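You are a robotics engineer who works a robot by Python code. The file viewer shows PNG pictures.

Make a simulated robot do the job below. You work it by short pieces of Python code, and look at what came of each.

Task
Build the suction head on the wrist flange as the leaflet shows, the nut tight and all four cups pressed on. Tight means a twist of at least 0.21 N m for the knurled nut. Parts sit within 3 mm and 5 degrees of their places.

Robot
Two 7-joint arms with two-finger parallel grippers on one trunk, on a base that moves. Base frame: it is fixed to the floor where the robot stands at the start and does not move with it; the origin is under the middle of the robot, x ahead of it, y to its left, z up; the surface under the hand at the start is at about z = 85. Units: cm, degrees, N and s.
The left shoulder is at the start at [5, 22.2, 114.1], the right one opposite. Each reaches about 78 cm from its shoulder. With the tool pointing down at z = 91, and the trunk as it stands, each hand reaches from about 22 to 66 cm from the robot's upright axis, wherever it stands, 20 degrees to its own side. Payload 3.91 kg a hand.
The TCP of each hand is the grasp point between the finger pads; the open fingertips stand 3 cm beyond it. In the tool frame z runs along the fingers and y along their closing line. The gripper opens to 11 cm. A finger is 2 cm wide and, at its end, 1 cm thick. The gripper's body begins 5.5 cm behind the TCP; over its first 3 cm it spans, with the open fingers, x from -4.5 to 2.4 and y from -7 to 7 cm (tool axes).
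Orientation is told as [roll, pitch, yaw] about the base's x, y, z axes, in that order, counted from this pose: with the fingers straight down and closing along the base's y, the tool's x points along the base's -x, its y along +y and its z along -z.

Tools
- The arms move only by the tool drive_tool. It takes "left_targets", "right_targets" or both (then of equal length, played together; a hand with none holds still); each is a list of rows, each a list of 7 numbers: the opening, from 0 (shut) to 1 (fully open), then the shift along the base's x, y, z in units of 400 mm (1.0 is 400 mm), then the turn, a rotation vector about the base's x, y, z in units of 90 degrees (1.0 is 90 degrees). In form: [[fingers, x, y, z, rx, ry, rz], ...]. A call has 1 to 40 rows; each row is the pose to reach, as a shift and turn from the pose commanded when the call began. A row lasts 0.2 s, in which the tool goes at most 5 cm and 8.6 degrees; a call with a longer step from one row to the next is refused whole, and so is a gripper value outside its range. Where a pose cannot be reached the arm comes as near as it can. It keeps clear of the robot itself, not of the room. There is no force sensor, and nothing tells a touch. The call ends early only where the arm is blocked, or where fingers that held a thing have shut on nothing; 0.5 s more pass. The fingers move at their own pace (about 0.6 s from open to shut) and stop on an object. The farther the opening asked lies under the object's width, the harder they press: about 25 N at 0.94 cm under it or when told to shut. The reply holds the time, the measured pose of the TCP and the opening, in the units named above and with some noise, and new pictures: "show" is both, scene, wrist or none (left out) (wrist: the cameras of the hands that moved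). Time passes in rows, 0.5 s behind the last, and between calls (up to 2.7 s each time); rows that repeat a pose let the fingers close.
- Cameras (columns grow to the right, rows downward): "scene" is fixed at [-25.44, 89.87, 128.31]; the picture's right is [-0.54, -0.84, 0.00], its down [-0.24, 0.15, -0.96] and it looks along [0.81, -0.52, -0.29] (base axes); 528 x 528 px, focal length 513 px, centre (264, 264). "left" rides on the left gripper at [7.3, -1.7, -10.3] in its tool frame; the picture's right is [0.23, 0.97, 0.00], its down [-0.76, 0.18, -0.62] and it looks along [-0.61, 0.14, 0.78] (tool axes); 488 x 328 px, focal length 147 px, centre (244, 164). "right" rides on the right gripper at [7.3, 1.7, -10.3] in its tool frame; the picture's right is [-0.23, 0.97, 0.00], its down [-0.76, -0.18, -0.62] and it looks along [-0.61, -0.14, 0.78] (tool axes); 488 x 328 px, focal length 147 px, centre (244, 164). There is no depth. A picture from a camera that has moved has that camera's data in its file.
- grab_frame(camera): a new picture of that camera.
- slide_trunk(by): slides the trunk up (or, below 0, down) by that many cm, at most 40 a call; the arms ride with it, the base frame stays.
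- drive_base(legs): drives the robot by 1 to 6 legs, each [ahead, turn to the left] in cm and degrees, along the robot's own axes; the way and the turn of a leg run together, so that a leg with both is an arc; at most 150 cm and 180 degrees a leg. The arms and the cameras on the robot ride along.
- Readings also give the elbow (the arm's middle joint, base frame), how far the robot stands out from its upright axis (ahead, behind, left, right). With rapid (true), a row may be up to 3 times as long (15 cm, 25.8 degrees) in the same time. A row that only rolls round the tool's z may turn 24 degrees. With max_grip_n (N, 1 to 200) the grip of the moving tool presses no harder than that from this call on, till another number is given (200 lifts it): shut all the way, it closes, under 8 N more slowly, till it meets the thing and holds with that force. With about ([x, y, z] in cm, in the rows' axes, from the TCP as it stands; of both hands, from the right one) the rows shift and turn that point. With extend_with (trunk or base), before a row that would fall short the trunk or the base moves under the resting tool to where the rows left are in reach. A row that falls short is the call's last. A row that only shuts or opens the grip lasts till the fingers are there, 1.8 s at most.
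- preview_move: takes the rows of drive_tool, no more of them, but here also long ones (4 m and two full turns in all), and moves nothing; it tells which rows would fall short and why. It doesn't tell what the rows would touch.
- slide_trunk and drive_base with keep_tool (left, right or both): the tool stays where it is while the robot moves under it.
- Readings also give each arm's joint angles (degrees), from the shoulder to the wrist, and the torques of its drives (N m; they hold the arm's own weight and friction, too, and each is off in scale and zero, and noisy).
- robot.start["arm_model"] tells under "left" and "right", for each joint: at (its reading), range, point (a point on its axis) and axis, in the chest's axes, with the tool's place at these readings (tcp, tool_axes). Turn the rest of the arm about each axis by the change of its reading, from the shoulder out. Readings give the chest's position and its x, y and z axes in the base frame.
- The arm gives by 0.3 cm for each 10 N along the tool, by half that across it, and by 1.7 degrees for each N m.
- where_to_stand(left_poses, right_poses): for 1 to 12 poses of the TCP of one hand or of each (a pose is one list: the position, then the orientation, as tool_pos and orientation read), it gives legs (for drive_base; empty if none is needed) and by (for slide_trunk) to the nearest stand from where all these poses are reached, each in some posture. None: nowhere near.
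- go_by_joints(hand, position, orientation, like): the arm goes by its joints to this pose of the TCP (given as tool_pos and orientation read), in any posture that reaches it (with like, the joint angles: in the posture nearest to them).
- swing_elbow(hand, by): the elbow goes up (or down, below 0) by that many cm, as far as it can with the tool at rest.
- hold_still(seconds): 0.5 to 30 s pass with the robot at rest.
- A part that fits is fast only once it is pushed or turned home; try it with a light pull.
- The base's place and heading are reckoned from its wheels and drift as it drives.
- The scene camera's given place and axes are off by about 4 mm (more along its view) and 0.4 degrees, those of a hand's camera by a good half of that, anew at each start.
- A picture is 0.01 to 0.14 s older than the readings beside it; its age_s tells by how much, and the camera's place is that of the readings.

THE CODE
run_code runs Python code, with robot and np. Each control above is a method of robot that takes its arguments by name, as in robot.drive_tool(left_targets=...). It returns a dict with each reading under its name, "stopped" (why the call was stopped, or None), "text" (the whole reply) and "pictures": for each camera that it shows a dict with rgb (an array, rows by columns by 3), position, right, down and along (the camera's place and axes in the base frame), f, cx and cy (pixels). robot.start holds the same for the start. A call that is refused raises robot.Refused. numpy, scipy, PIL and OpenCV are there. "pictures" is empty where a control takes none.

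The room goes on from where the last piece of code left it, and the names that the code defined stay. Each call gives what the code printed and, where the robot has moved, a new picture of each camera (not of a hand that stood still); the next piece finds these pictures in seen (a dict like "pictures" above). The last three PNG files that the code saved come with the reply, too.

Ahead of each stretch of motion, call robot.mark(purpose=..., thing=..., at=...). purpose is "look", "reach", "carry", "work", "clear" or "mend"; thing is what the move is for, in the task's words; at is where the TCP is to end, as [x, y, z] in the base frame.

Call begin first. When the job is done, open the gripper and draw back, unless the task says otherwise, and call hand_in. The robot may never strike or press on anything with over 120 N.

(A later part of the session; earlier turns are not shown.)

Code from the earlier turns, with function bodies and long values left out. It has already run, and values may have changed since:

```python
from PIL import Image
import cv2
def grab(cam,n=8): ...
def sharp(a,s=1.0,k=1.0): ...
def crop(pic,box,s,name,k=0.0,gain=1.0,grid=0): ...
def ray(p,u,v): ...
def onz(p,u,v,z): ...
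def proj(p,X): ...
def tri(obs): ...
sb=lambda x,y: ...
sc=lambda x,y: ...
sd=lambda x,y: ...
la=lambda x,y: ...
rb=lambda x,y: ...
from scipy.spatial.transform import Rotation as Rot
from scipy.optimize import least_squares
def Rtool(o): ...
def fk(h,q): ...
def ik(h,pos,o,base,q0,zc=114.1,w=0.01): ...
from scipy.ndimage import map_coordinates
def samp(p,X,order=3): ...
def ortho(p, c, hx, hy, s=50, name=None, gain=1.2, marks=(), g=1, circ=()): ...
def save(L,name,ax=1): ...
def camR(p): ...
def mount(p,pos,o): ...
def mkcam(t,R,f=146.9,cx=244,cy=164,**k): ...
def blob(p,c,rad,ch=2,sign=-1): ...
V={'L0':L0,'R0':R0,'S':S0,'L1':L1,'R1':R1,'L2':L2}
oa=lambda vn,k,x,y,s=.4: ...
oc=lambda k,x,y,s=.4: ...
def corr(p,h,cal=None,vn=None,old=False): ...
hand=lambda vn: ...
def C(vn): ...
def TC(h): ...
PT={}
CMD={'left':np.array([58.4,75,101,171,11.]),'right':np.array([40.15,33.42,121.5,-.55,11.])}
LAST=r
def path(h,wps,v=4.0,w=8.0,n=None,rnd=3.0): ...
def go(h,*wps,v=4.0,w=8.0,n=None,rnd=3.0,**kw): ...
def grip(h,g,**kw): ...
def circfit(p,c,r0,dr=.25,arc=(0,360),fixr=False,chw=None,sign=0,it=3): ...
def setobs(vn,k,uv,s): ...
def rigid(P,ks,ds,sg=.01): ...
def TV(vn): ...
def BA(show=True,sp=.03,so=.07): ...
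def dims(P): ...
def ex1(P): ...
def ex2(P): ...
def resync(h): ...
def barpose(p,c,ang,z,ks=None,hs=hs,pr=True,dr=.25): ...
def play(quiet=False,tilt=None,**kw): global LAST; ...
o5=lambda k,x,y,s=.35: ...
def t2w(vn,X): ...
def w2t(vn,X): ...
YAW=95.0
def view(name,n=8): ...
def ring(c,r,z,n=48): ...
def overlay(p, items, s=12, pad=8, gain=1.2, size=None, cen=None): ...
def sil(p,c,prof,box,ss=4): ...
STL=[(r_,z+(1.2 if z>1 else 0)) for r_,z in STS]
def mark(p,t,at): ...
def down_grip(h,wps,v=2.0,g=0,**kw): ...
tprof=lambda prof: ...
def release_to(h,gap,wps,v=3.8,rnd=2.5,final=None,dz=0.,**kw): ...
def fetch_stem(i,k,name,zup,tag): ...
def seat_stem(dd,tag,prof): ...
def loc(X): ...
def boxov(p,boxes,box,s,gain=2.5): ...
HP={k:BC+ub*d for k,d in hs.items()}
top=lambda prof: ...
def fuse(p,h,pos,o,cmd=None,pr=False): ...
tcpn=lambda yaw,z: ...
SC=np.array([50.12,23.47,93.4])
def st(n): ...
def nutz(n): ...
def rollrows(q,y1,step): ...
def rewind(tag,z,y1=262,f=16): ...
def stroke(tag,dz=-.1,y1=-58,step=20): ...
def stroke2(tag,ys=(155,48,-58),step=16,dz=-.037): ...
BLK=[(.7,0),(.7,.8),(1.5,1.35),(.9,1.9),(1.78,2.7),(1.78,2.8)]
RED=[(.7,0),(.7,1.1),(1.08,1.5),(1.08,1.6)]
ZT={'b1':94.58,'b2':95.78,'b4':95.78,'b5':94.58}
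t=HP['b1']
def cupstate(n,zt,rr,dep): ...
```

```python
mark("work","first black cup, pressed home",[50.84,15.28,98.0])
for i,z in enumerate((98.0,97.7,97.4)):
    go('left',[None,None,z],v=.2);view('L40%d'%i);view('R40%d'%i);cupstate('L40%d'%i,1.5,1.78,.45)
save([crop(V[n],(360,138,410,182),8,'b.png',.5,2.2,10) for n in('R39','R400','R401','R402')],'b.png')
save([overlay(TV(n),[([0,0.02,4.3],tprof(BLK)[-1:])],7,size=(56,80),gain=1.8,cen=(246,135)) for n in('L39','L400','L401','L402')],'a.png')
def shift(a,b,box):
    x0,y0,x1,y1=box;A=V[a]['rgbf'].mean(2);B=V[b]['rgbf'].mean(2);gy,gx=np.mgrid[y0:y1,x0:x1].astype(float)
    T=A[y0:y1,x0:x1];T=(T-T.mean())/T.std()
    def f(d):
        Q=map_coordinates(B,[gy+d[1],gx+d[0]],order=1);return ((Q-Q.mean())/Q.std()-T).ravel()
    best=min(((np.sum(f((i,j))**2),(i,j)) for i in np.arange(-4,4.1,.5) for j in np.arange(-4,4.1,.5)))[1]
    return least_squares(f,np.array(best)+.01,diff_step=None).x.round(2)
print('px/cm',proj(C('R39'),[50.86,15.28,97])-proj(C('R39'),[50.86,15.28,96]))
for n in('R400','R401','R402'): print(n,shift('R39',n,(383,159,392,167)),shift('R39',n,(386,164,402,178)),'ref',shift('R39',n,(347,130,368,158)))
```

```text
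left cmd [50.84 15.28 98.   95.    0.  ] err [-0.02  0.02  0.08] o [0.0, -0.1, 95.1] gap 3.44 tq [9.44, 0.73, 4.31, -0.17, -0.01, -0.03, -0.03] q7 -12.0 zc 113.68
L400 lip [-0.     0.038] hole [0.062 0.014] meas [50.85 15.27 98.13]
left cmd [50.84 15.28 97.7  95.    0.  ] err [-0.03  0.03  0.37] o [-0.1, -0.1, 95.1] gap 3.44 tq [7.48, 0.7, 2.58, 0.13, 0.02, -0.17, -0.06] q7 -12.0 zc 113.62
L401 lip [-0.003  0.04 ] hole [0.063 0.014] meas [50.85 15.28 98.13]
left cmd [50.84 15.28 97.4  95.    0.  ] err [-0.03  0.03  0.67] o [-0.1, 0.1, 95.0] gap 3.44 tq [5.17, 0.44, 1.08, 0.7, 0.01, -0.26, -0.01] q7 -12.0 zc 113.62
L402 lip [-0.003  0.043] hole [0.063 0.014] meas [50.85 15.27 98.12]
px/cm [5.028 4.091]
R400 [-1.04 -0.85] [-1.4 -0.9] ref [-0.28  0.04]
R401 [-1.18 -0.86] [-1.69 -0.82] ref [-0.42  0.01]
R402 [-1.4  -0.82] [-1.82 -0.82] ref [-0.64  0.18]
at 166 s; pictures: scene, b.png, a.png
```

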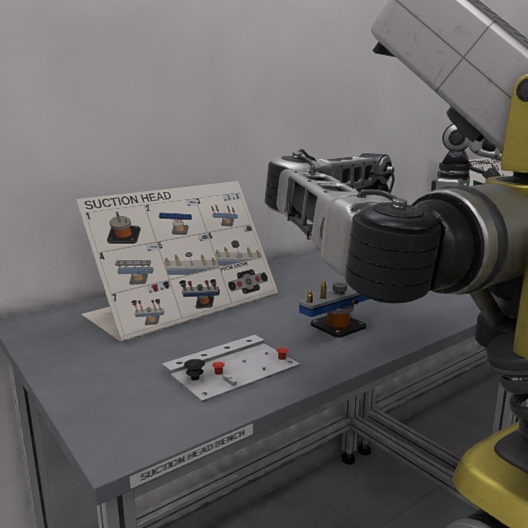

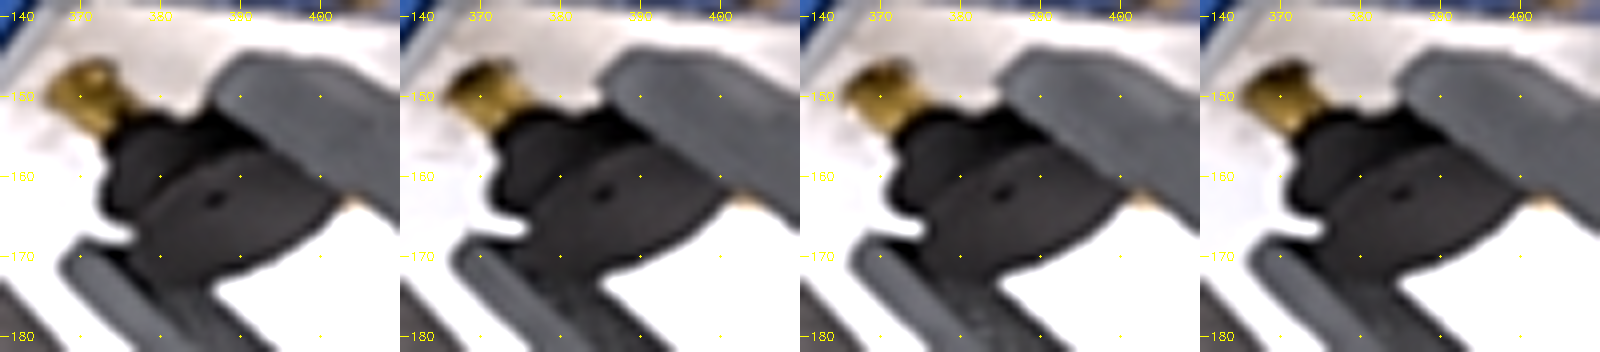

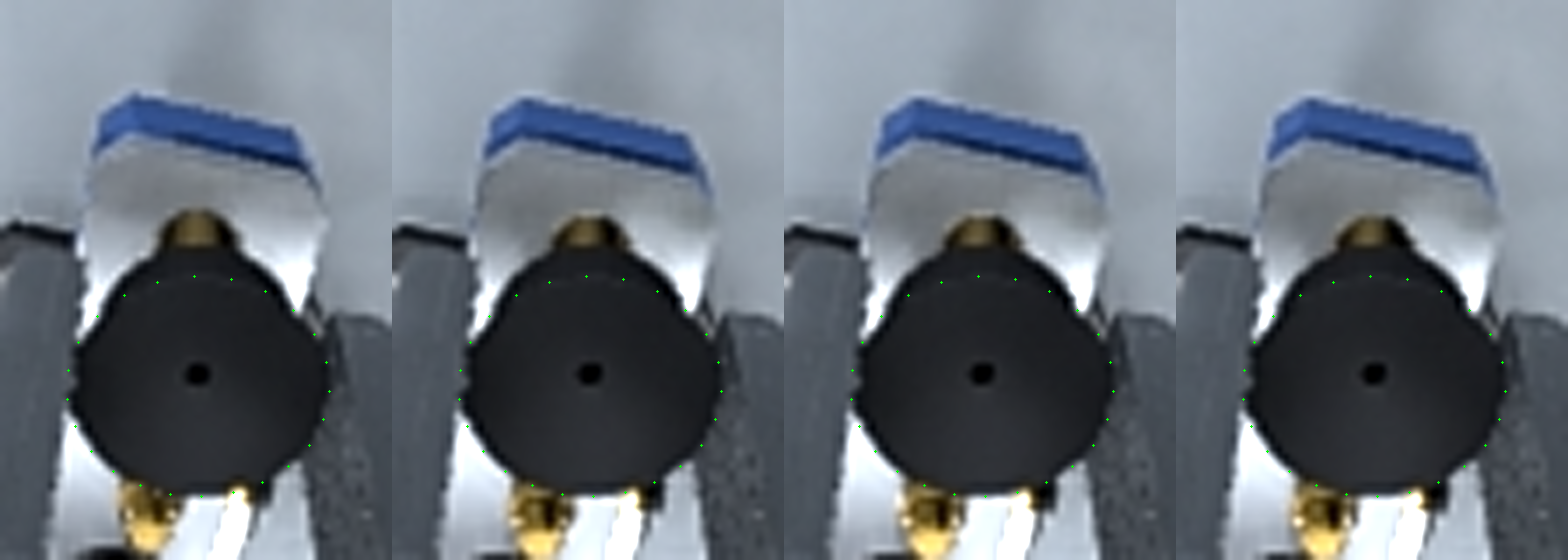

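```python
go('left',[None,None,98.37],v=.4);view('L41');view('R41');cupstate('L41',1.5,1.78,.45)
for n in('R402','R41'): print(n,shift('R39',n,(383,159,392,167)),shift('R39',n,(386,164,402,178)),'ref',shift('R39',n,(347,130,368,158)))
for n in('L400','L401','L402','L41'): print(n,shift('L39',n,(230,105,266,124)))
```

```text
left cmd [50.84 15.28 98.37 95.    0.  ] err [-0.01  0.02 -0.29] o [0.0, -0.1, 95.0] gap 3.44 tq [13.88, 1.7, 6.57, -0.51, 0.13, 0.22, -0.08] q7 -11.9 zc 113.64
L41 lip [-0.003  0.042] hole [0.06  0.016] meas [50.87 15.26 98.14]
R402 [-1.4  -0.82] [-1.82 -0.82] ref [-0.64  0.18]
R41 [-0.94 -1.  ] [-1.15 -1.01] ref [-0.08 -0.11]
L400 [-0.15  0.64]
L401 [-0.15  0.63]
L402 [-0.17  0.67]
L41 [-0.19  0.63]
at 167 s; pictures: scene
```

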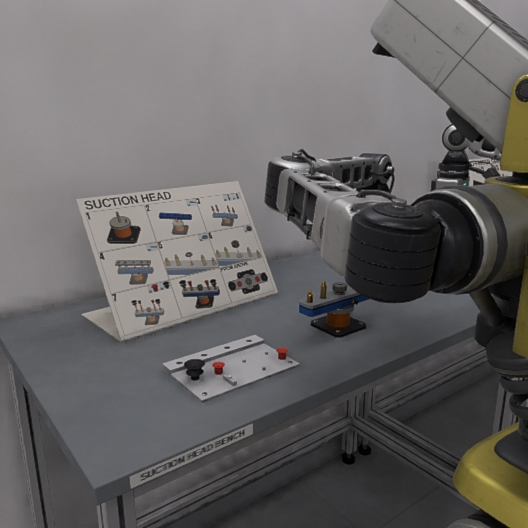

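```python
HP['b1'][:2]=[50.85,15.27];HP['b2'][:2]=[50.55,18.87];HP['b4'][:2]=[49.76,28.02];HP['b5'][:2]=[49.46,31.6]
def fetch_cup(key,k,name,tag,zg,op,relgap,zup,dz):
    c=PT[key];t=HP[k];red=key.startswith('red');prof=RED if red else BLK;zb=zg-85.4;rr=prof[-1][0];zt=zb-prof[-1][1];dep=.3 if red else .45
    mark("reach",name,[c[0],c[1],zg])
    release_to('left',relgap,[[None,None,zup],[c[0]+1,c[1]-6,zup-1.5,YAW,op],[c[0],c[1]+.04,94.5,YAW,op],[c[0],c[1]+.04,zg]],rnd=2,dz=dz)
    view('L'+tag+'o');view('R'+tag+'o')
    grip('left',0,max_grip_n=15);view('L'+tag+'a')
    assert LAST['left_finger_gap']>2*rr-.45
    mark("carry",name+" onto its stem",[t[0],t[1],ZT[k]-.73+zb])
    go('left',[None,None,98],[t[0]-1.5,t[1]+6,102.3],[t[0],t[1],102.2],v=3.3,rnd=4)
    view('L'+tag+'b')
    for s_ in 'oab': cupstate('L'+tag+s_,zt,rr,dep)
    n='L'+tag+'b'
    save([overlay(TV(m),[([0,0.02,zb],tprof(prof))],10,size=(50,70),gain=1.5,cen=(246,140)) for m in('L'+tag+'a',n)]+[ortho(C(n),[*t[:2],ZT[k]],2.5,2,140,gain=1.1,g=.5,circ=[(*t[:2],.3)])],'a.png')
    crop(V['R'+tag+'o'],(340,110,488,200),9,'b.png',.5,1.2,10)
    print('cup',t2w(n,[0,.02,zb]),'stem',t)
fetch_cup('red1','b2','first red cup','42',89.1,3.2,4.6,101.5,-.2)
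```

```text
left cmd [43.4  42.22 89.1  95.    3.2 ] err [ 0.05 -0.03 -0.01] o [0.0, -0.2, 95.3] gap 3.23 tq [8.99, 0.25, 5.46, 0.51, 0.04, -0.03, 0.02] q7 -9.7 zc 113.64
left cmd [43.4  42.22 89.1  95.    0.  ] err [ 0.05 -0.06 -0.01] o [0.0, -0.2, 95.0] gap 2.04 tq [9.72, 0.56, 5.68, 0.8, 0.07, 0.09, -0.06] q7 -10.0 zc 113.63
left cmd [ 50.55  18.87 102.2   95.     0.  ] err [ 0.11 -0.1  -0.16] o [0.0, -0.2, 94.9] gap 2.04 tq [11.75, 1.94, 5.79, -0.46, 0.02, -0.08, -0.06] q7 -10.8 zc 113.61
L42o lip [0.015 0.139] hole [-0.012  0.125] meas [43.43 42.2  89.02]
L42a lip [-0.049  0.045] hole [-0.063 -0.005] meas [43.52 42.14 89.05]
L42b lip [-0.055  0.027] hole [-0.01   0.005] meas [ 50.63  18.76 102.08]
cup [50.558 18.84  98.45 ] stem [50.55 18.87 91.3 ]
at 174 s; pictures: scene, left, a.png, b.png
```

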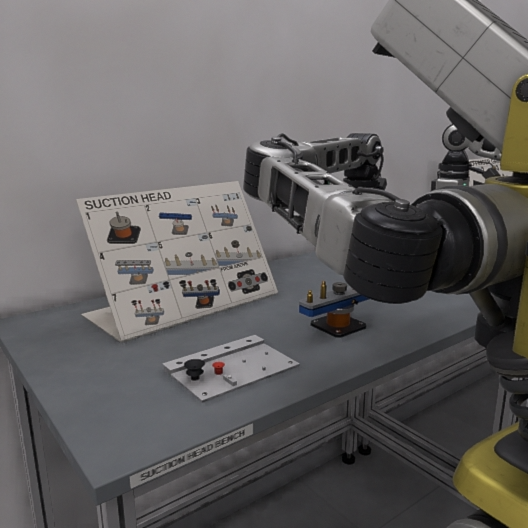

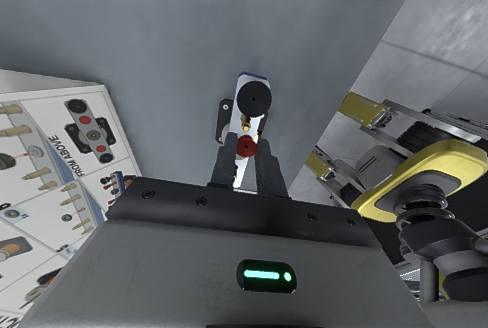

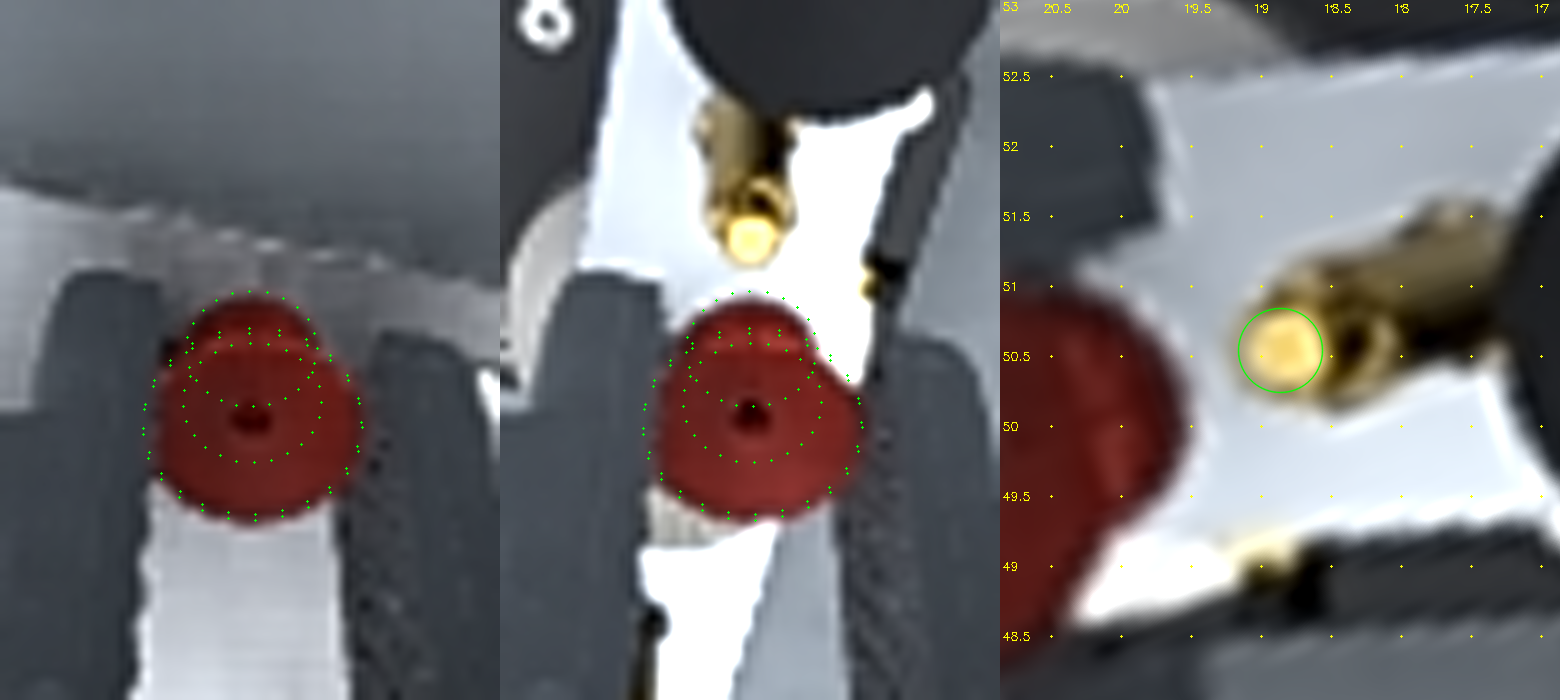

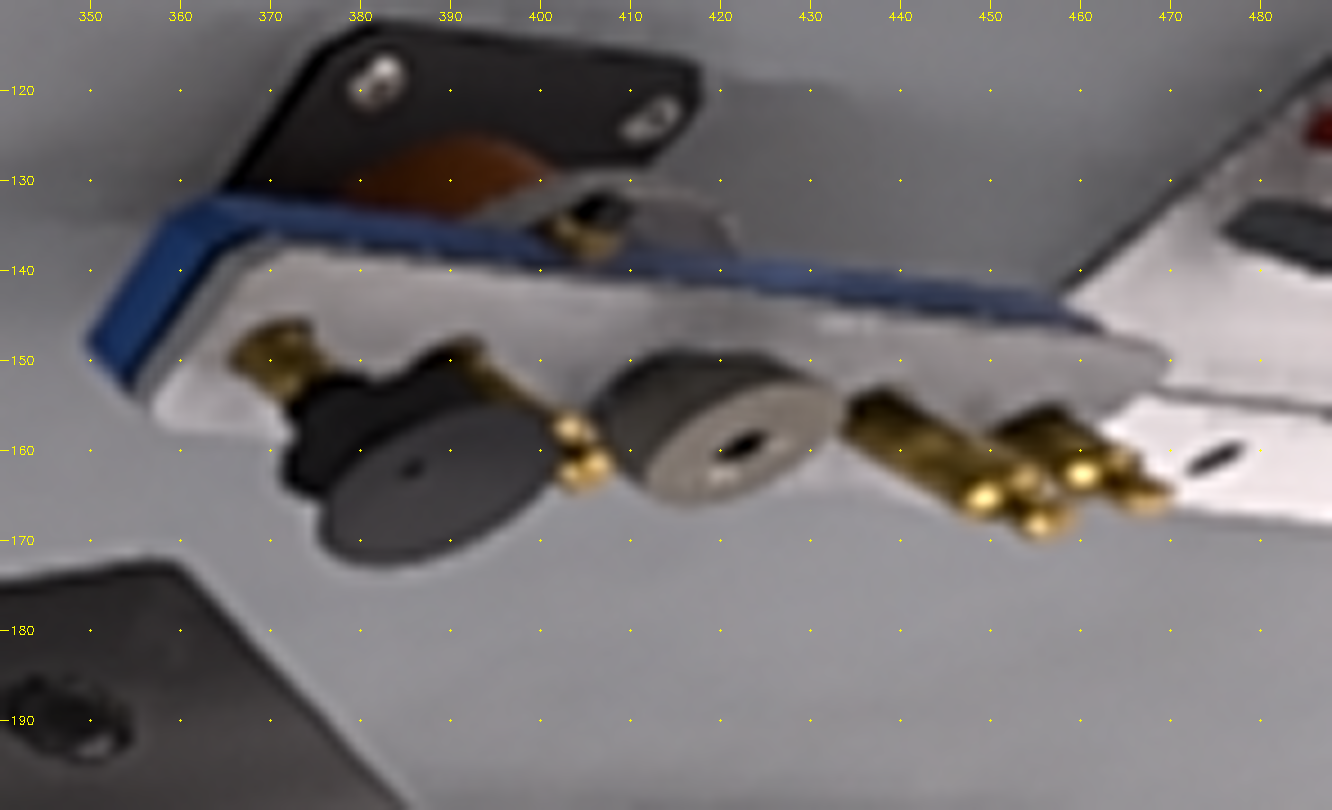

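```python
def press_cup(k,name,tag,zg,red,dd):
    prof=RED if red else BLK;zb=zg-85.4;rr=prof[-1][0];zt=zb-prof[-1][1];dep=.3 if red else .45
    zh=ZT[k]-.73+zb;x,y=CMD['left'][:2]+dd
    r=go('left',[x,y,zh+1.15],[x,y,zh+.3],v=.9,rnd=.1,max_grip_n=200);view('L'+tag+'c');cupstate('L'+tag+'c',zt,rr,dep)
    d=shift('L'+tag+'b','L'+tag+'c',(241,141,252,153));print('in-hand shift',d)
    ok=np.abs(d).max()<.6 and V['L'+tag+'c']['meas'][2]<zh+.55
    names=['b','c']
    if ok:
        mark("work",name+", pressed home and tried",[x,y,zh])
        go('left',[None,None,zh-.72],v=.25);view('L'+tag+'d');cupstate('L'+tag+'d',zt,rr,dep)
        go('left',[None,None,zh+.2],v=.4);view('L'+tag+'e');cupstate('L'+tag+'e',zt,rr,dep);names+=['d','e']
    view('R'+tag);view('S'+tag)
    save([overlay(TV('L'+tag+s_),[([0,0.02,zb],tprof(prof)[-1:])],6,size=(64,100),gain=1.5,cen=(246,125)) for s_ in names],'a.png')
    crop(V['R'+tag],(340,110,488,200),9,'b.png',.5,1.3,10)
    crop(V['S'+tag],(290,260,385,335),10,'c.png',.4,1.6,10)
press_cup('b2','first red cup','42',89.1,True,[0,-.04])
```

```text
left cmd [50.55 18.83 99.05 95.    0.  ] err [ 0.02 -0.07  0.2 ] o [-0.1, -0.2, 95.0] gap 1.96 tq [10.5, 1.7, 4.66, -0.21, -0.08, -0.19, -0.03] q7 -10.2 zc 113.62
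L42c lip [-0.056  0.013] hole [-0.014  0.004] meas [50.55 18.76 99.19]
in-hand shift [-0.01  0.04]
left cmd [50.55 18.83 98.03 95.    0.  ] err [0.   0.05 0.73] o [0.0, -0.1, 94.9] gap 1.96 tq [6.62, 1.66, 1.86, -0.18, -0.5, -0.45, -0.11] q7 -10.3 zc 113.6
L42d lip [-0.056  0.022] hole [-0.011  0.009] meas [50.55 18.82 98.71]
left cmd [50.55 18.83 98.95 95.    0.  ] err [ 0.02  0.04 -0.19] o [0.3, -0.3, 94.8] gap 1.96 tq [13.68, 1.71, 7.12, -1.28, -0.44, -0.16, -0.09] q7 -10.2 zc 113.63
L42e lip [-0.327 -0.324] hole [-0.013  0.009] meas [50.58 18.85 98.75]
at 178 s; pictures: scene, left, a.png, b.png, c.png
```

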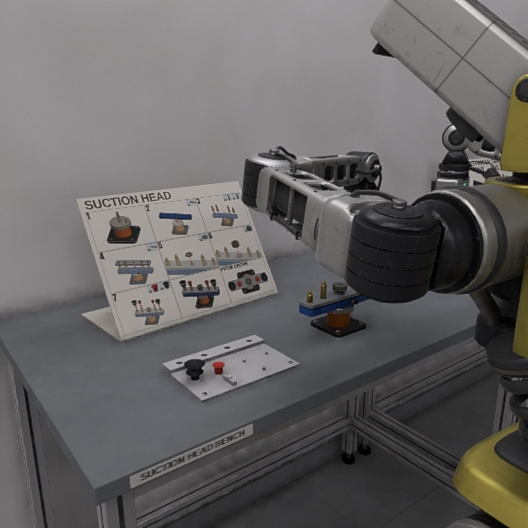

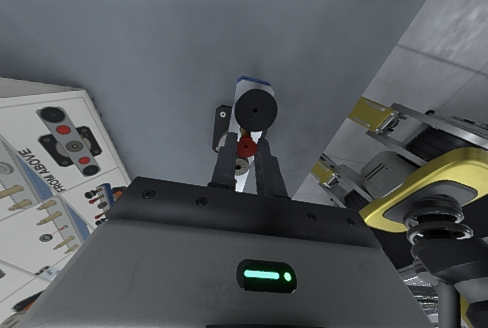

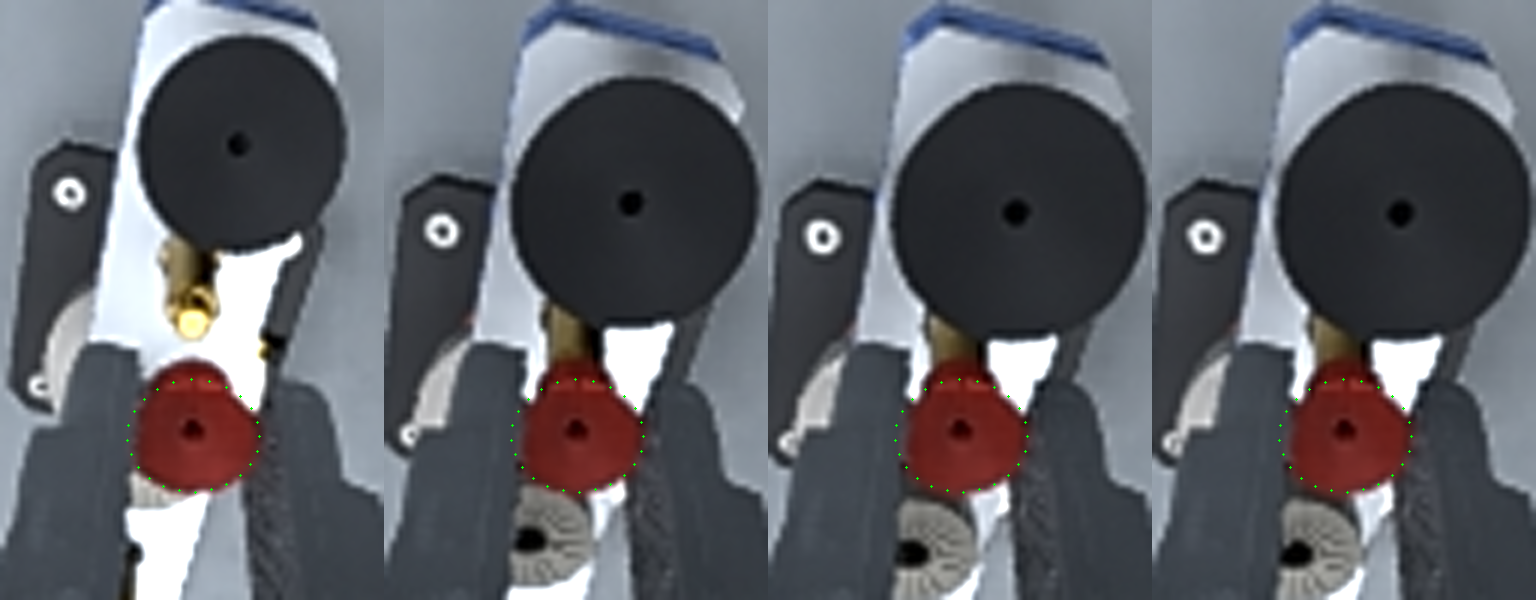

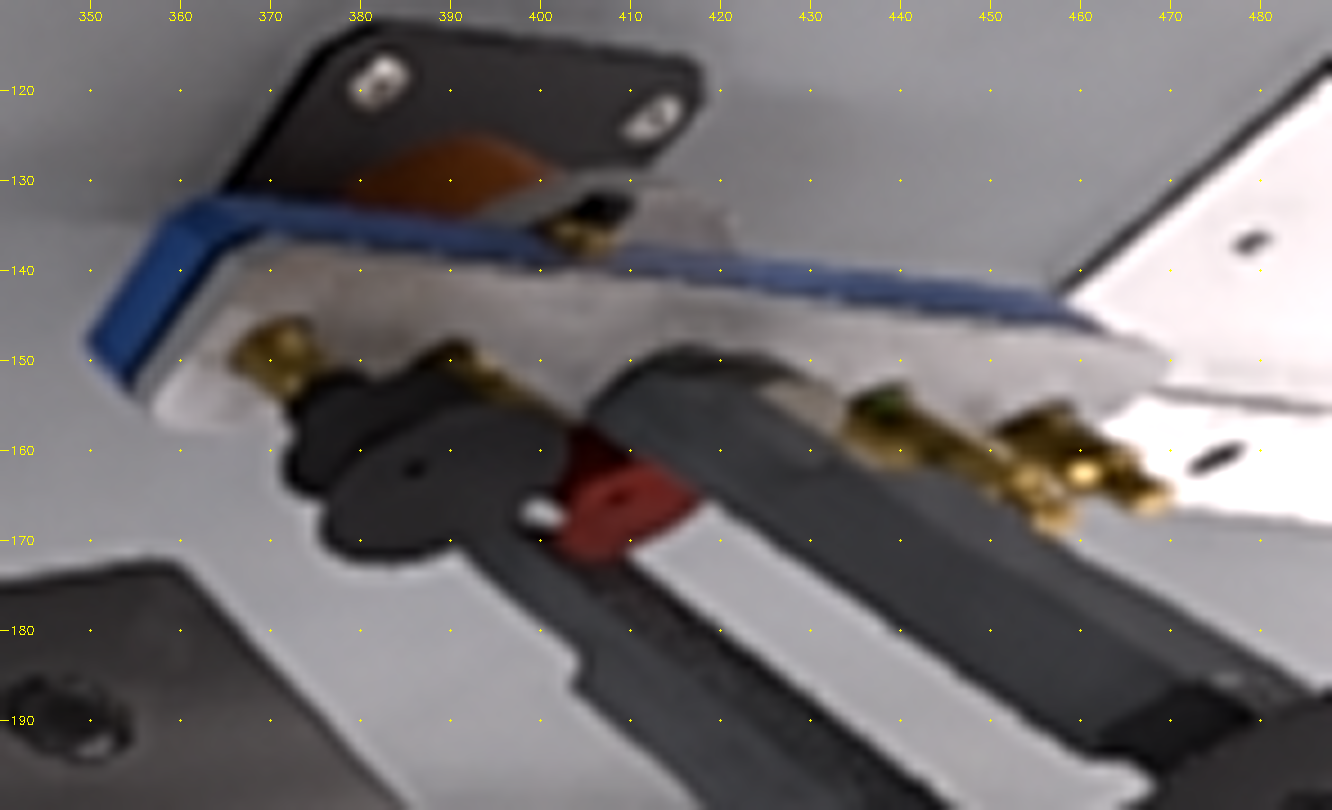

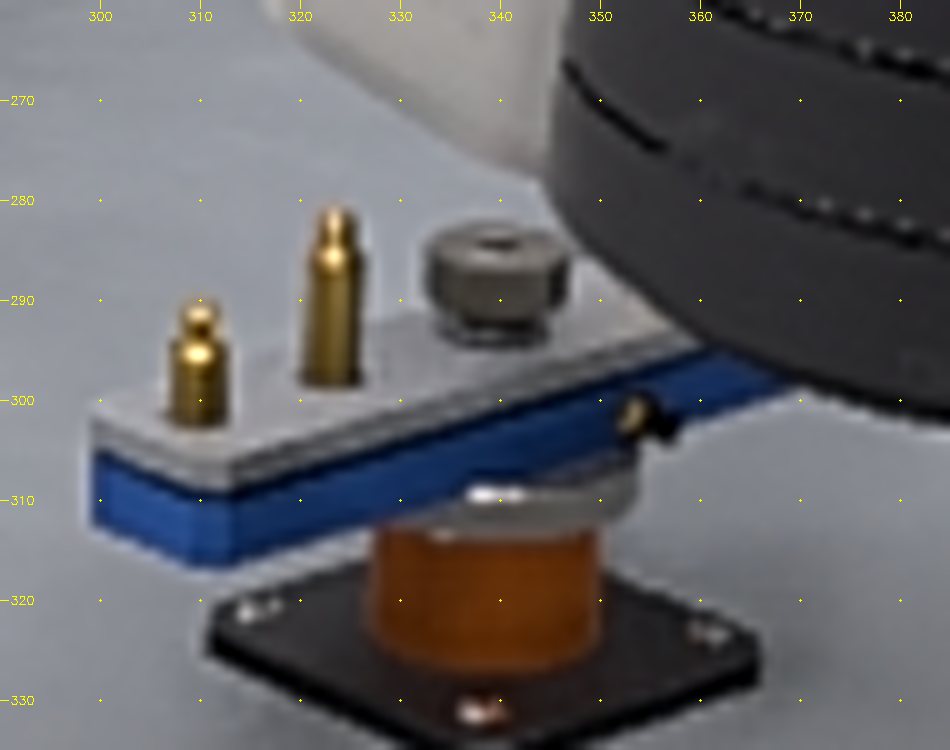

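```python
fetch_cup('red2','b4','second red cup','43',89.5,3.0,3.1,101.5,-.2)
```

```text
left cmd [44.64 54.39 89.5  95.    3.  ] err [ 0.1   0.03 -0.02] o [0.0, 0.0, 94.9] gap 3.05 tq [7.72, 0.28, 5.88, 0.95, 0.1, 0.04, -0.06] q7 -32.8 zc 113.59
left cmd [44.64 54.39 89.5  95.    0.  ] err [ 0.17 -0.04 -0.06] o [-0.1, 0.0, 94.9] gap 2.01 tq [7.73, 0.68, 5.92, 0.95, 0.13, 0.04, -0.05] q7 -32.6 zc 113.59
left cmd [ 49.76  28.02 102.2   95.     0.  ] err [ 0.1  -0.18  0.  ] o [0.0, -0.1, 94.9] gap 2.01 tq [11.93, 1.37, 6.31, -0.51, 0.01, -0.08, 0.02] q7 -10.1 zc 113.61
L43o lip [-0.009  0.181] hole [-0.036  0.183] meas [44.75 54.41 89.47]
L43a lip [-0.247  0.12 ] hole [-0.216  0.093] meas [44.77 54.36 89.45]
L43b lip [-0.24   0.136] hole [-0.199  0.083] meas [ 49.81  27.83 102.17]
cup [49.759 27.948 98.089] stem [49.76 28.02 91.3 ]
at 186 s; pictures: scene, left, a.png, b.png
```

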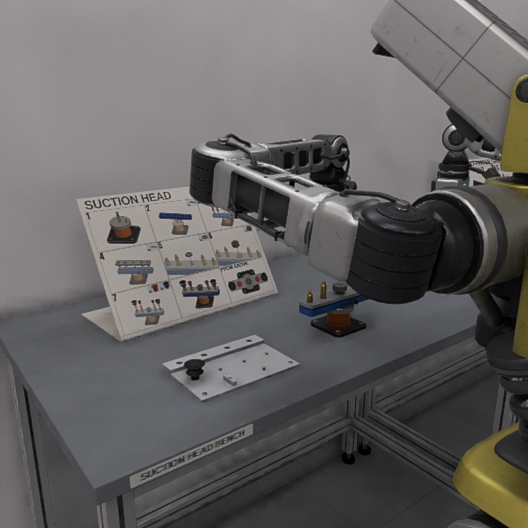

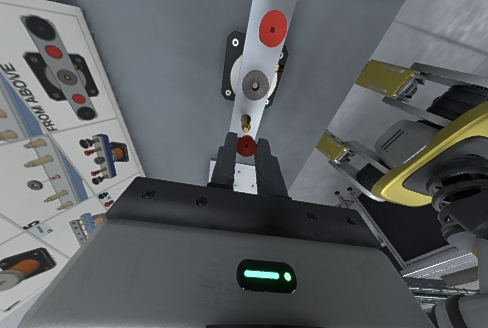

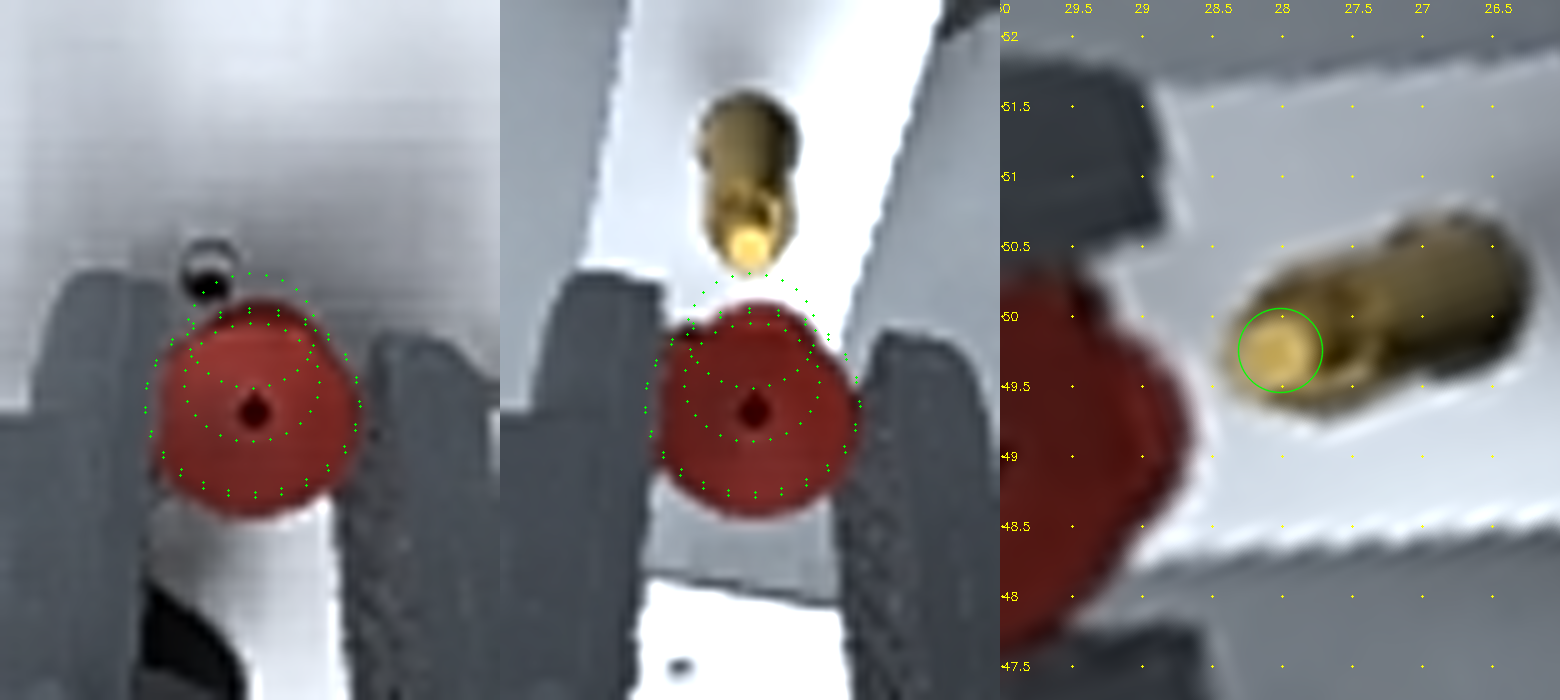

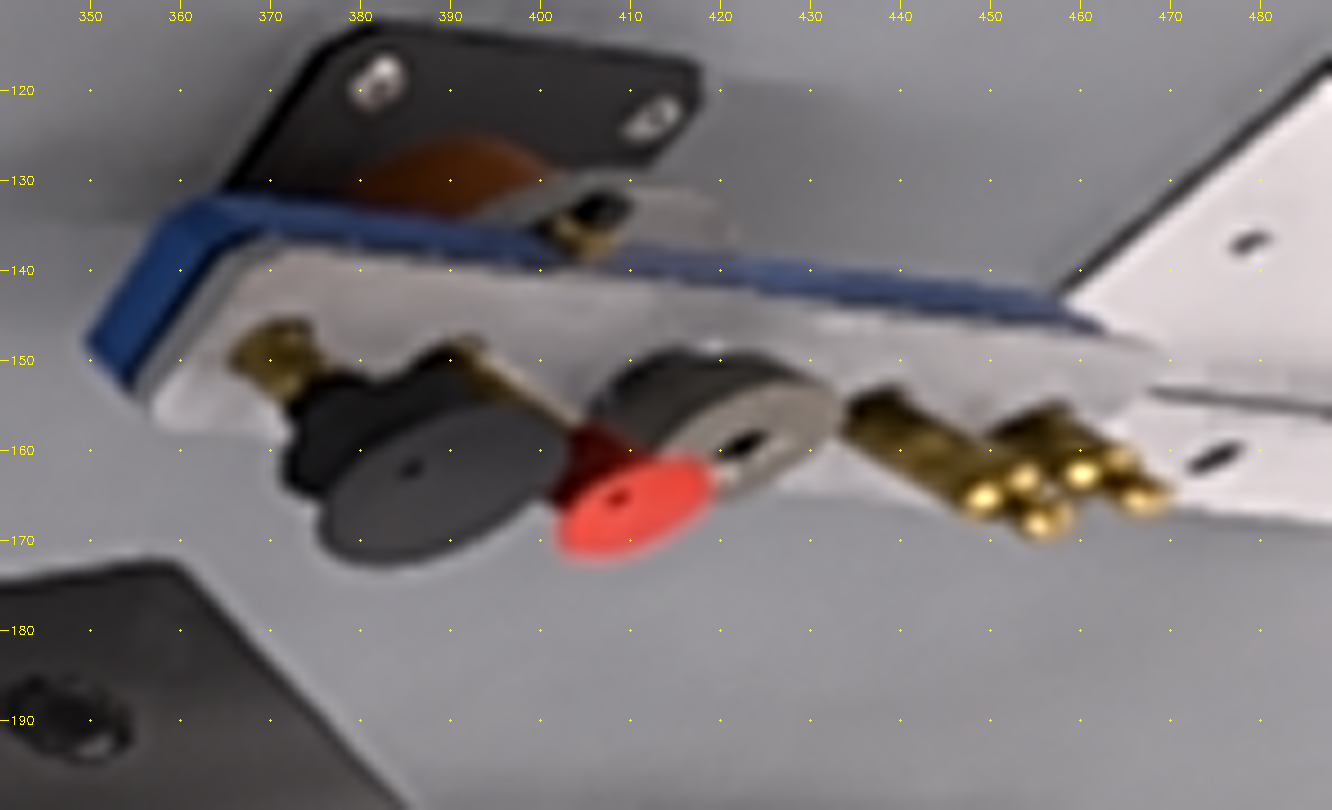

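```python
for n in('L43b',): 
    p=grab('left',24);V[n]['rgbf']=p['rgbf']
save([crop(V[n],(230,128,264,162),14,'a.png',0.3,2.2,5) for n in('L42b','L43o','L43b')],'a.png')
view('R43b',16);view('S43b',16)
crop(V['R43b'],(430,150,488,215),12,'b.png',.5,1.6,10)
crop(V['S43b'],(300,255,360,305),12,'c.png',.4,1.6,10);
```

```text
at 186 s; pictures: a.png, b.png, c.png
```

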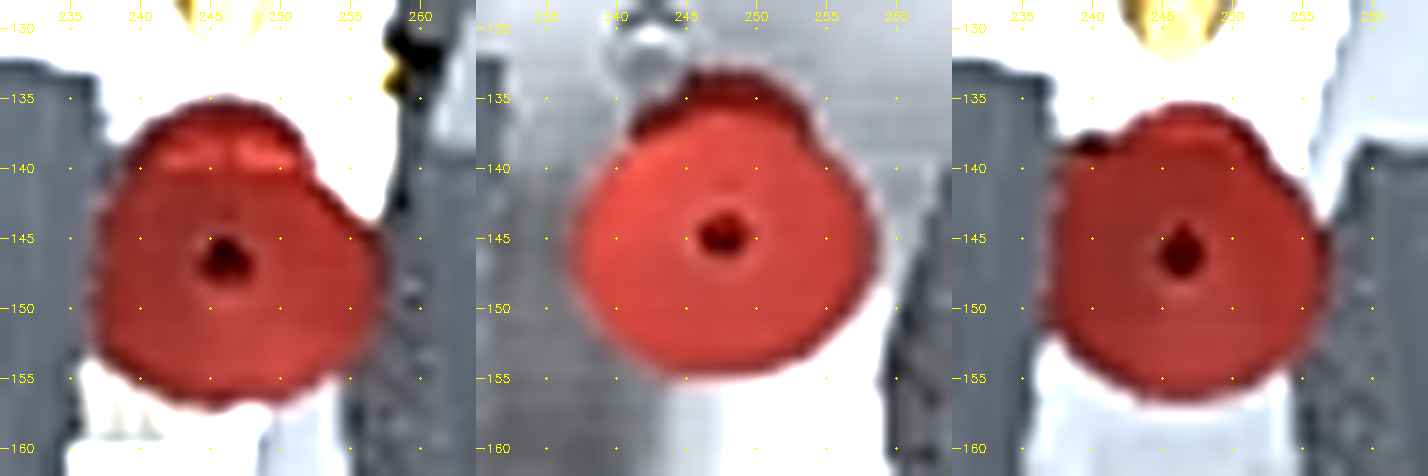

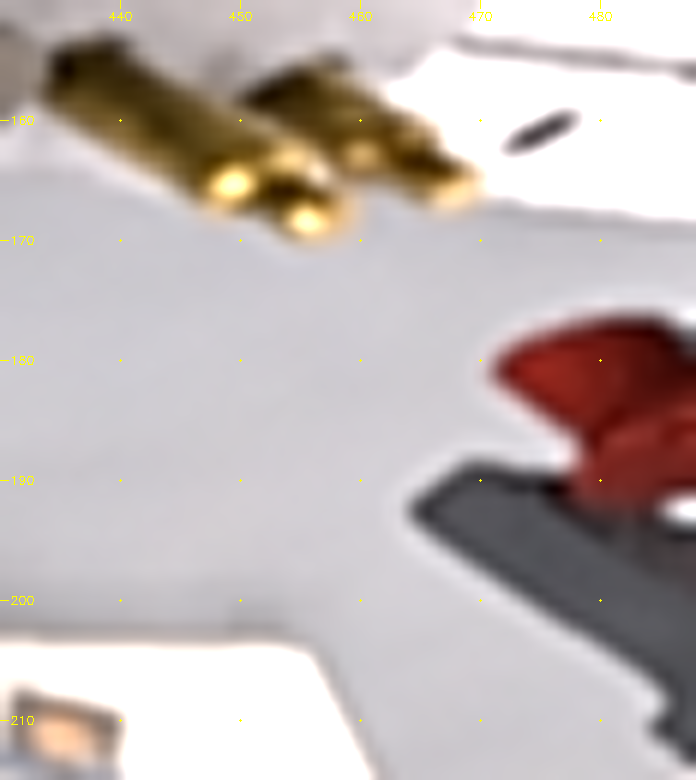

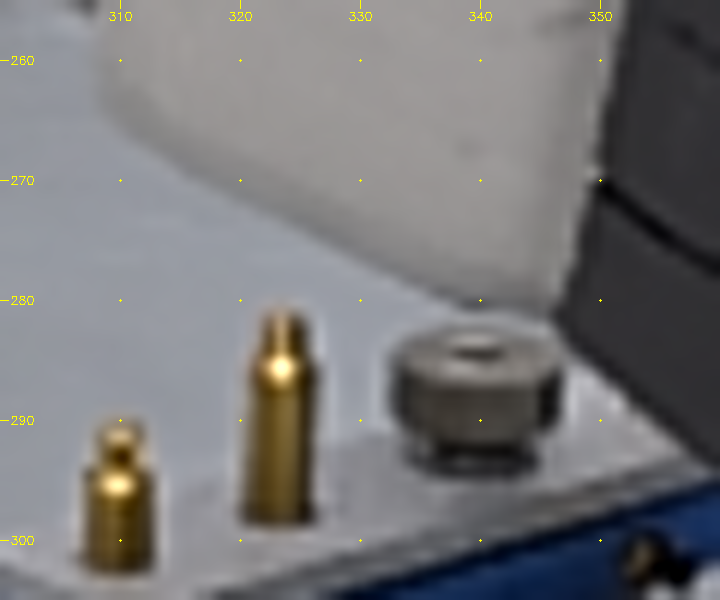

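```python
from scipy.spatial import ConvexHull
def edgepts(n,c0,arcs):
    G=V[n]['rgbf'][...,1];out=[]
    for a0,a1 in arcs:
        for a in np.radians(np.arange(a0,a1+1,4)):
            rr=np.arange(5,15,.1);u=c0[0]+np.cos(a)*rr;v=c0[1]+np.sin(a)*rr;g=map_coordinates(G,[v-.5,u-.5],order=1)
            lo=np.median(g[:15]);i=np.argmax(g>lo+30);hi=g[i:i+18].max()
            if g.max()<lo+50 or hi<lo+55: continue
            m=lo+(hi-lo)*.4;i=np.argmax(g>m);r_=rr[i-1]+.1*(m-g[i-1])/(g[i]-g[i-1]);out.append([c0[0]+np.cos(a)*r_,c0[1]+np.sin(a)*r_])
    return np.array(out)
def holepx(n,c0):
    x0,y0=int(c0[0])-3,int(c0[1])-3;a=V[n]['rgbf'][y0:y0+7,x0:x0+7,0];w=np.clip(np.median(a)*.85-a,0,None);gy,gx=np.mgrid[:7,:7]
    return np.array([x0+.5+(w*gx).sum()/w.sum(),y0+.5+(w*gy).sum()/w.sum()])
def cuprings(x,pr):
    R=Rot.from_rotvec([x[3],x[4],0],degrees=True).as_matrix();rl,rn,h,dep=pr
    return [ring([0,0],r_,z,40)@R.T+x[:3] for r_,z in((rl,0),(rl,.08),(rn,.5),(rn,h))],R@[0,0,dep]+x[:3],R@[0,0,h]+x[:3]
def cupres(x,pr,E,hp):
    tc=TC('left');Rg,ho,_=cuprings(x,pr);Q=[proj(tc,r_) for r_ in Rg];s=np.full(len(E),1e3)
    for a,b in zip(Q[:-1],Q[1:]):
        H=ConvexHull(np.r_[a,b]).equations;s=np.minimum(s,(E@H[:,:2].T+H[:,2]).max(1))
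    return np.r_[s,(proj(tc,ho)-hp)*3]
arcs=[(235,335),(55,135)]
D={}
for n in('L42b','L43b'):
    hp=holepx(n,(246.2,146.4));D[n]=(edgepts(n,hp,arcs),hp)
s=least_squares(lambda p:cupres(np.r_[p[0],p[1],2.08,0,0],p[2:],*D['L42b']),[0,0,1.08,.7,1.6,.3],loss='soft_l1',f_scale=.15);pr=s.x[2:];print(s.x,np.median(abs(s.fun)))
for z in(2.4,2.48,2.56):
    s=least_squares(lambda p:cupres(np.r_[p[0],p[1],z,p[2],p[3]],pr,*D['L43b']),[-.15,0.05,0,-5],loss='soft_l1',f_scale=.15);x=np.r_[s.x[:2],z,s.x[2:]];print(x,np.median(abs(s.fun)),np.sum(s.fun**2),'bottom',cuprings(x,pr)[2])
    if z==2.48: xc=x
a=crop(V['L43b'],(230,128,264,162),22,'a.png',0,1.6)
for r_ in cuprings(xc,pr)[0]:
    for u in proj(TC('left'),r_): cv2.circle(a,tuple(((u-[230,128])*22).astype(int).tolist()),1,(0,255,0),-1)
for u in D['L43b'][0]: cv2.circle(a,tuple(((u-[230,128])*22).astype(int).tolist()),2,(0,0,255),-1)
b=crop(V['R43b'],(444,158,488,202),17,'a.png',0.3,1.6);pR=C('R43b')
off=np.array([456.1,168.3])-proj(pR,[49.73,28.03,95.78]);print('off',off)
for r_ in cuprings(xc,pr)[0]:
    for u in proj(pR,np.array([t2w('L43b',q) for q in r_]))+off: cv2.circle(b,tuple(((u-[444,158])*17).astype(int).tolist()),1,(0,255,0),-1)
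save([a,b],'a.png')
```

```text
[-0.049  0.013  1.056  0.713  1.501  0.394] 0.06910951876574245
[-0.127  0.057  2.4   -4.198 -4.798] 0.07441274442201973 3.1109339132948017 bottom [-0.253  0.166  3.892]
[-0.187  0.084  2.48  -3.449 -4.024] 0.08445296716953976 3.0101915191469004 bottom [-0.292  0.174  3.975]
[-0.253  0.113  2.56  -2.713 -2.894] 0.08784285948361514 3.292614898322933 bottom [-0.328  0.184  4.058]
off [-1.714 -0.401]
at 186 s; pictures: a.png
```

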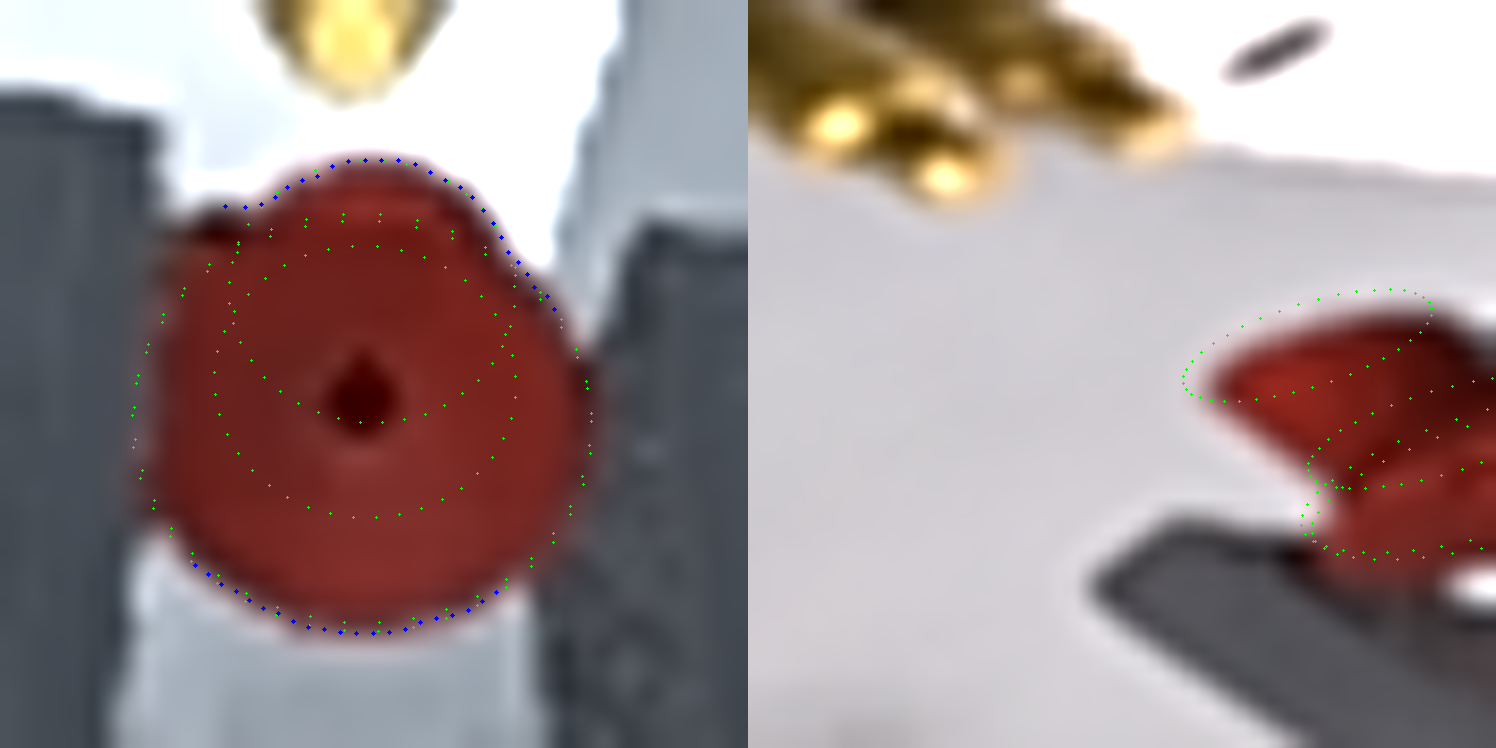

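```python
E,hp=D['L43b'];E2=E[2:]
s=least_squares(lambda p:cupres(np.r_[p[0],.018,p[1],p[2],p[3]],pr,E2,hp),[-.1,2.3,-5,-5],loss='soft_l1',f_scale=.15);xc=np.r_[s.x[0],.018,s.x[1:]];print(xc,np.sum(s.fun**2),'bottom',cuprings(xc,pr)[2])
def rov(x):
    b=crop(V['R43b'],(444,158,488,206),17,'a.png',0.3,1.6)
    dot=lambda u,col:cv2.circle(b,tuple(((u-[444,158])*17).astype(int).tolist()),1,col,-1)
    for r_ in cuprings(x,pr)[0]:
        for u in proj(pR,np.array([t2w('L43b',q) for q in r_]))+off: dot(u,(0,255,0))
    for r_,z in STL[2:]:
        for u in proj(pR,ring([49.73,28.03],r_,91.38+z))+off: dot(u,(0,0,255))
    for A_,B_ in(((.96,-1,2.89),(.96,-2,2.89)),((.96,-1,2.89),(-.96,-1,2.89)),((.96,-2,2.89),(.96,-2,0)),((.96,-1,2.89),(.96,-1,0))):
        for u in proj(pR,np.array([t2w('L43b',q) for q in np.linspace(A_,B_,20)]))+off: dot(u,(255,255,0))
    return b
off=np.array([-1.0,-.2])
save([rov(xc),rov(np.array([-.187,.084,2.48,-3.4,-4]))],'a.png')
```

```text
[-0.058  0.018  2.317 -5.98  -6.038] 1.7503697116113592 bottom [-0.215  0.174  3.801]
at 186 s; pictures: a.png
```

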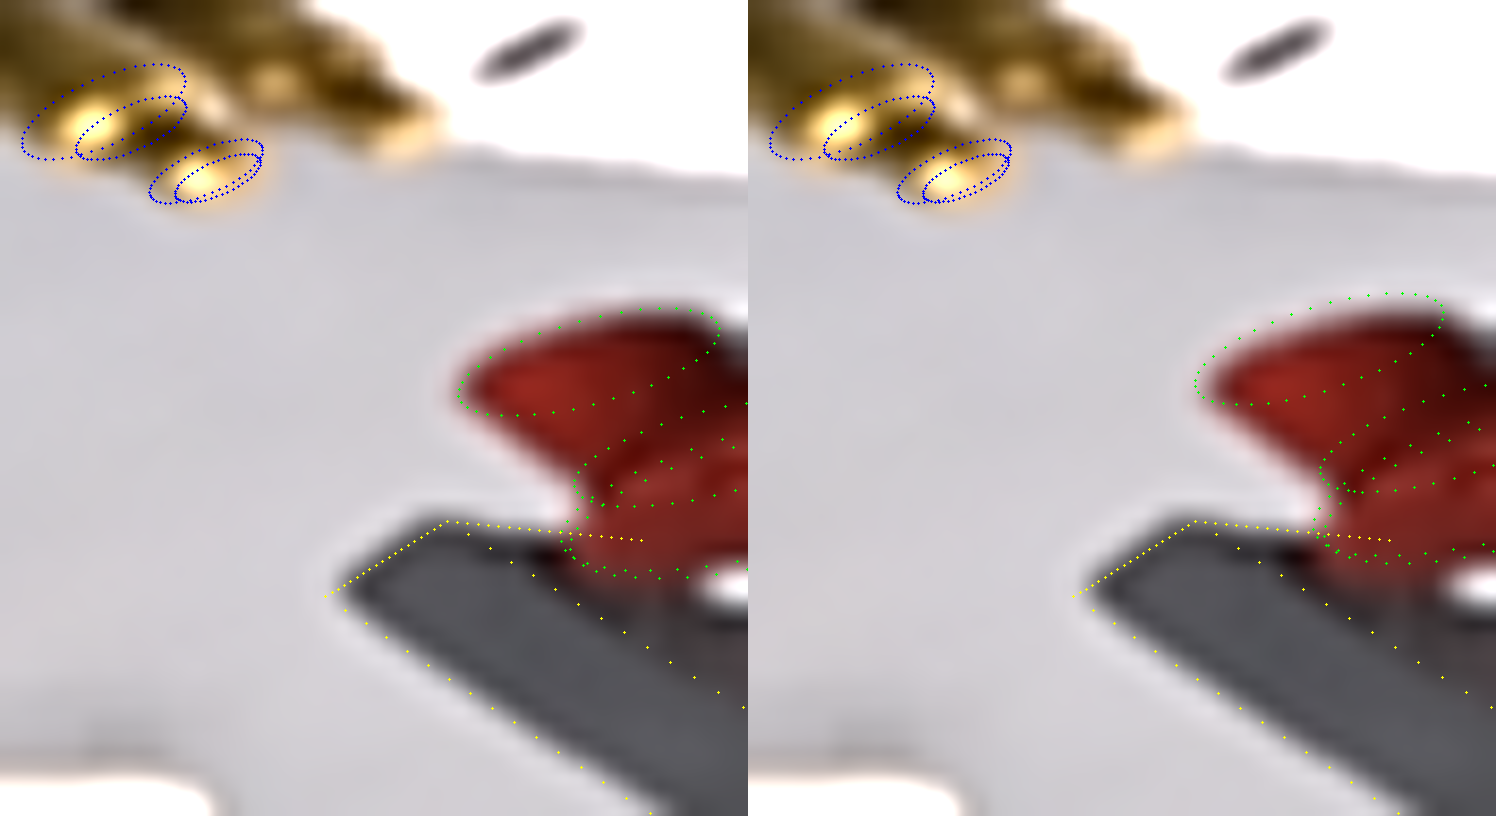

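```python
Rt=Rtool([0,0,YAW]);rvb=Rt@np.array([-xc[3],-xc[4],0]);Rn=Rot.from_rotvec(rvb,degrees=True).as_matrix()@Rt
print(rvb,Rn@Rot.from_rotvec([xc[3],xc[4],0],degrees=True).as_matrix()[:,2])
home=np.array([49.74,28.04,96.65])-Rn@xc[:3];print(home)
go('left',home+[0,0,1.2],v=.7,tilt={'left':rvb[:2]})
view('L43t');view('R43t',12)
print('in-hand',shift('L43b','L43t',(241,141,252,153)),'bottom',t2w('L43t',cuprings(xc,pr)[2]),'lip',t2w('L43t',xc[:3]))
def rov2(n,x,box=(425,145,488,200),s=12):
    pR=C('R'+n);b=crop(V['R'+n],box,s,'b.png',0.3,1.6)
    dot=lambda u,col:cv2.circle(b,tuple(((u-box[:2])*s).astype(int).tolist()),1,col,-1)
    for r_ in cuprings(x,pr)[0]:
        for u in proj(pR,np.array([t2w('L'+n,q) for q in r_]))+off: dot(u,(0,255,0))
    for r_,z in STL[2:4]:
        for u in proj(pR,ring([49.73,28.03],r_,91.38+z))+off: dot(u,(0,0,255))
    Image.fromarray(b).save('b.png')
rov2('43t',xc)
Image.fromarray(overlay(C('L43t'),[([49.74,28.04,92.28],[(.72,0),(.6,1)]),([*SC[:2],94.15],[(1.48,0),(.41,0)]),([50.55,18.88,96.65],[(1.07,0)])],6,pad=20,gain=1.2)).save('a.png')
```

```text
[-5.493 -6.483  0.   ] [-0.  0. -1.]
[49.501 28.206 98.949]
left cmd [ 49.5   28.21 100.15  95.     0.  ] err [ 0.1  -0.08 -0.02] o [-6.0, 5.8, 94.6] gap 2.01 tq [10.81, 1.2, 5.92, -0.19, -0.1, -0.17, -0.04] q7 -5.8 zc 113.61
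in-hand [0. 0.] bottom [49.773 28.01  96.335] lip [49.772 28.004 97.836]
at 187 s; pictures: scene, left, b.png, a.png
```

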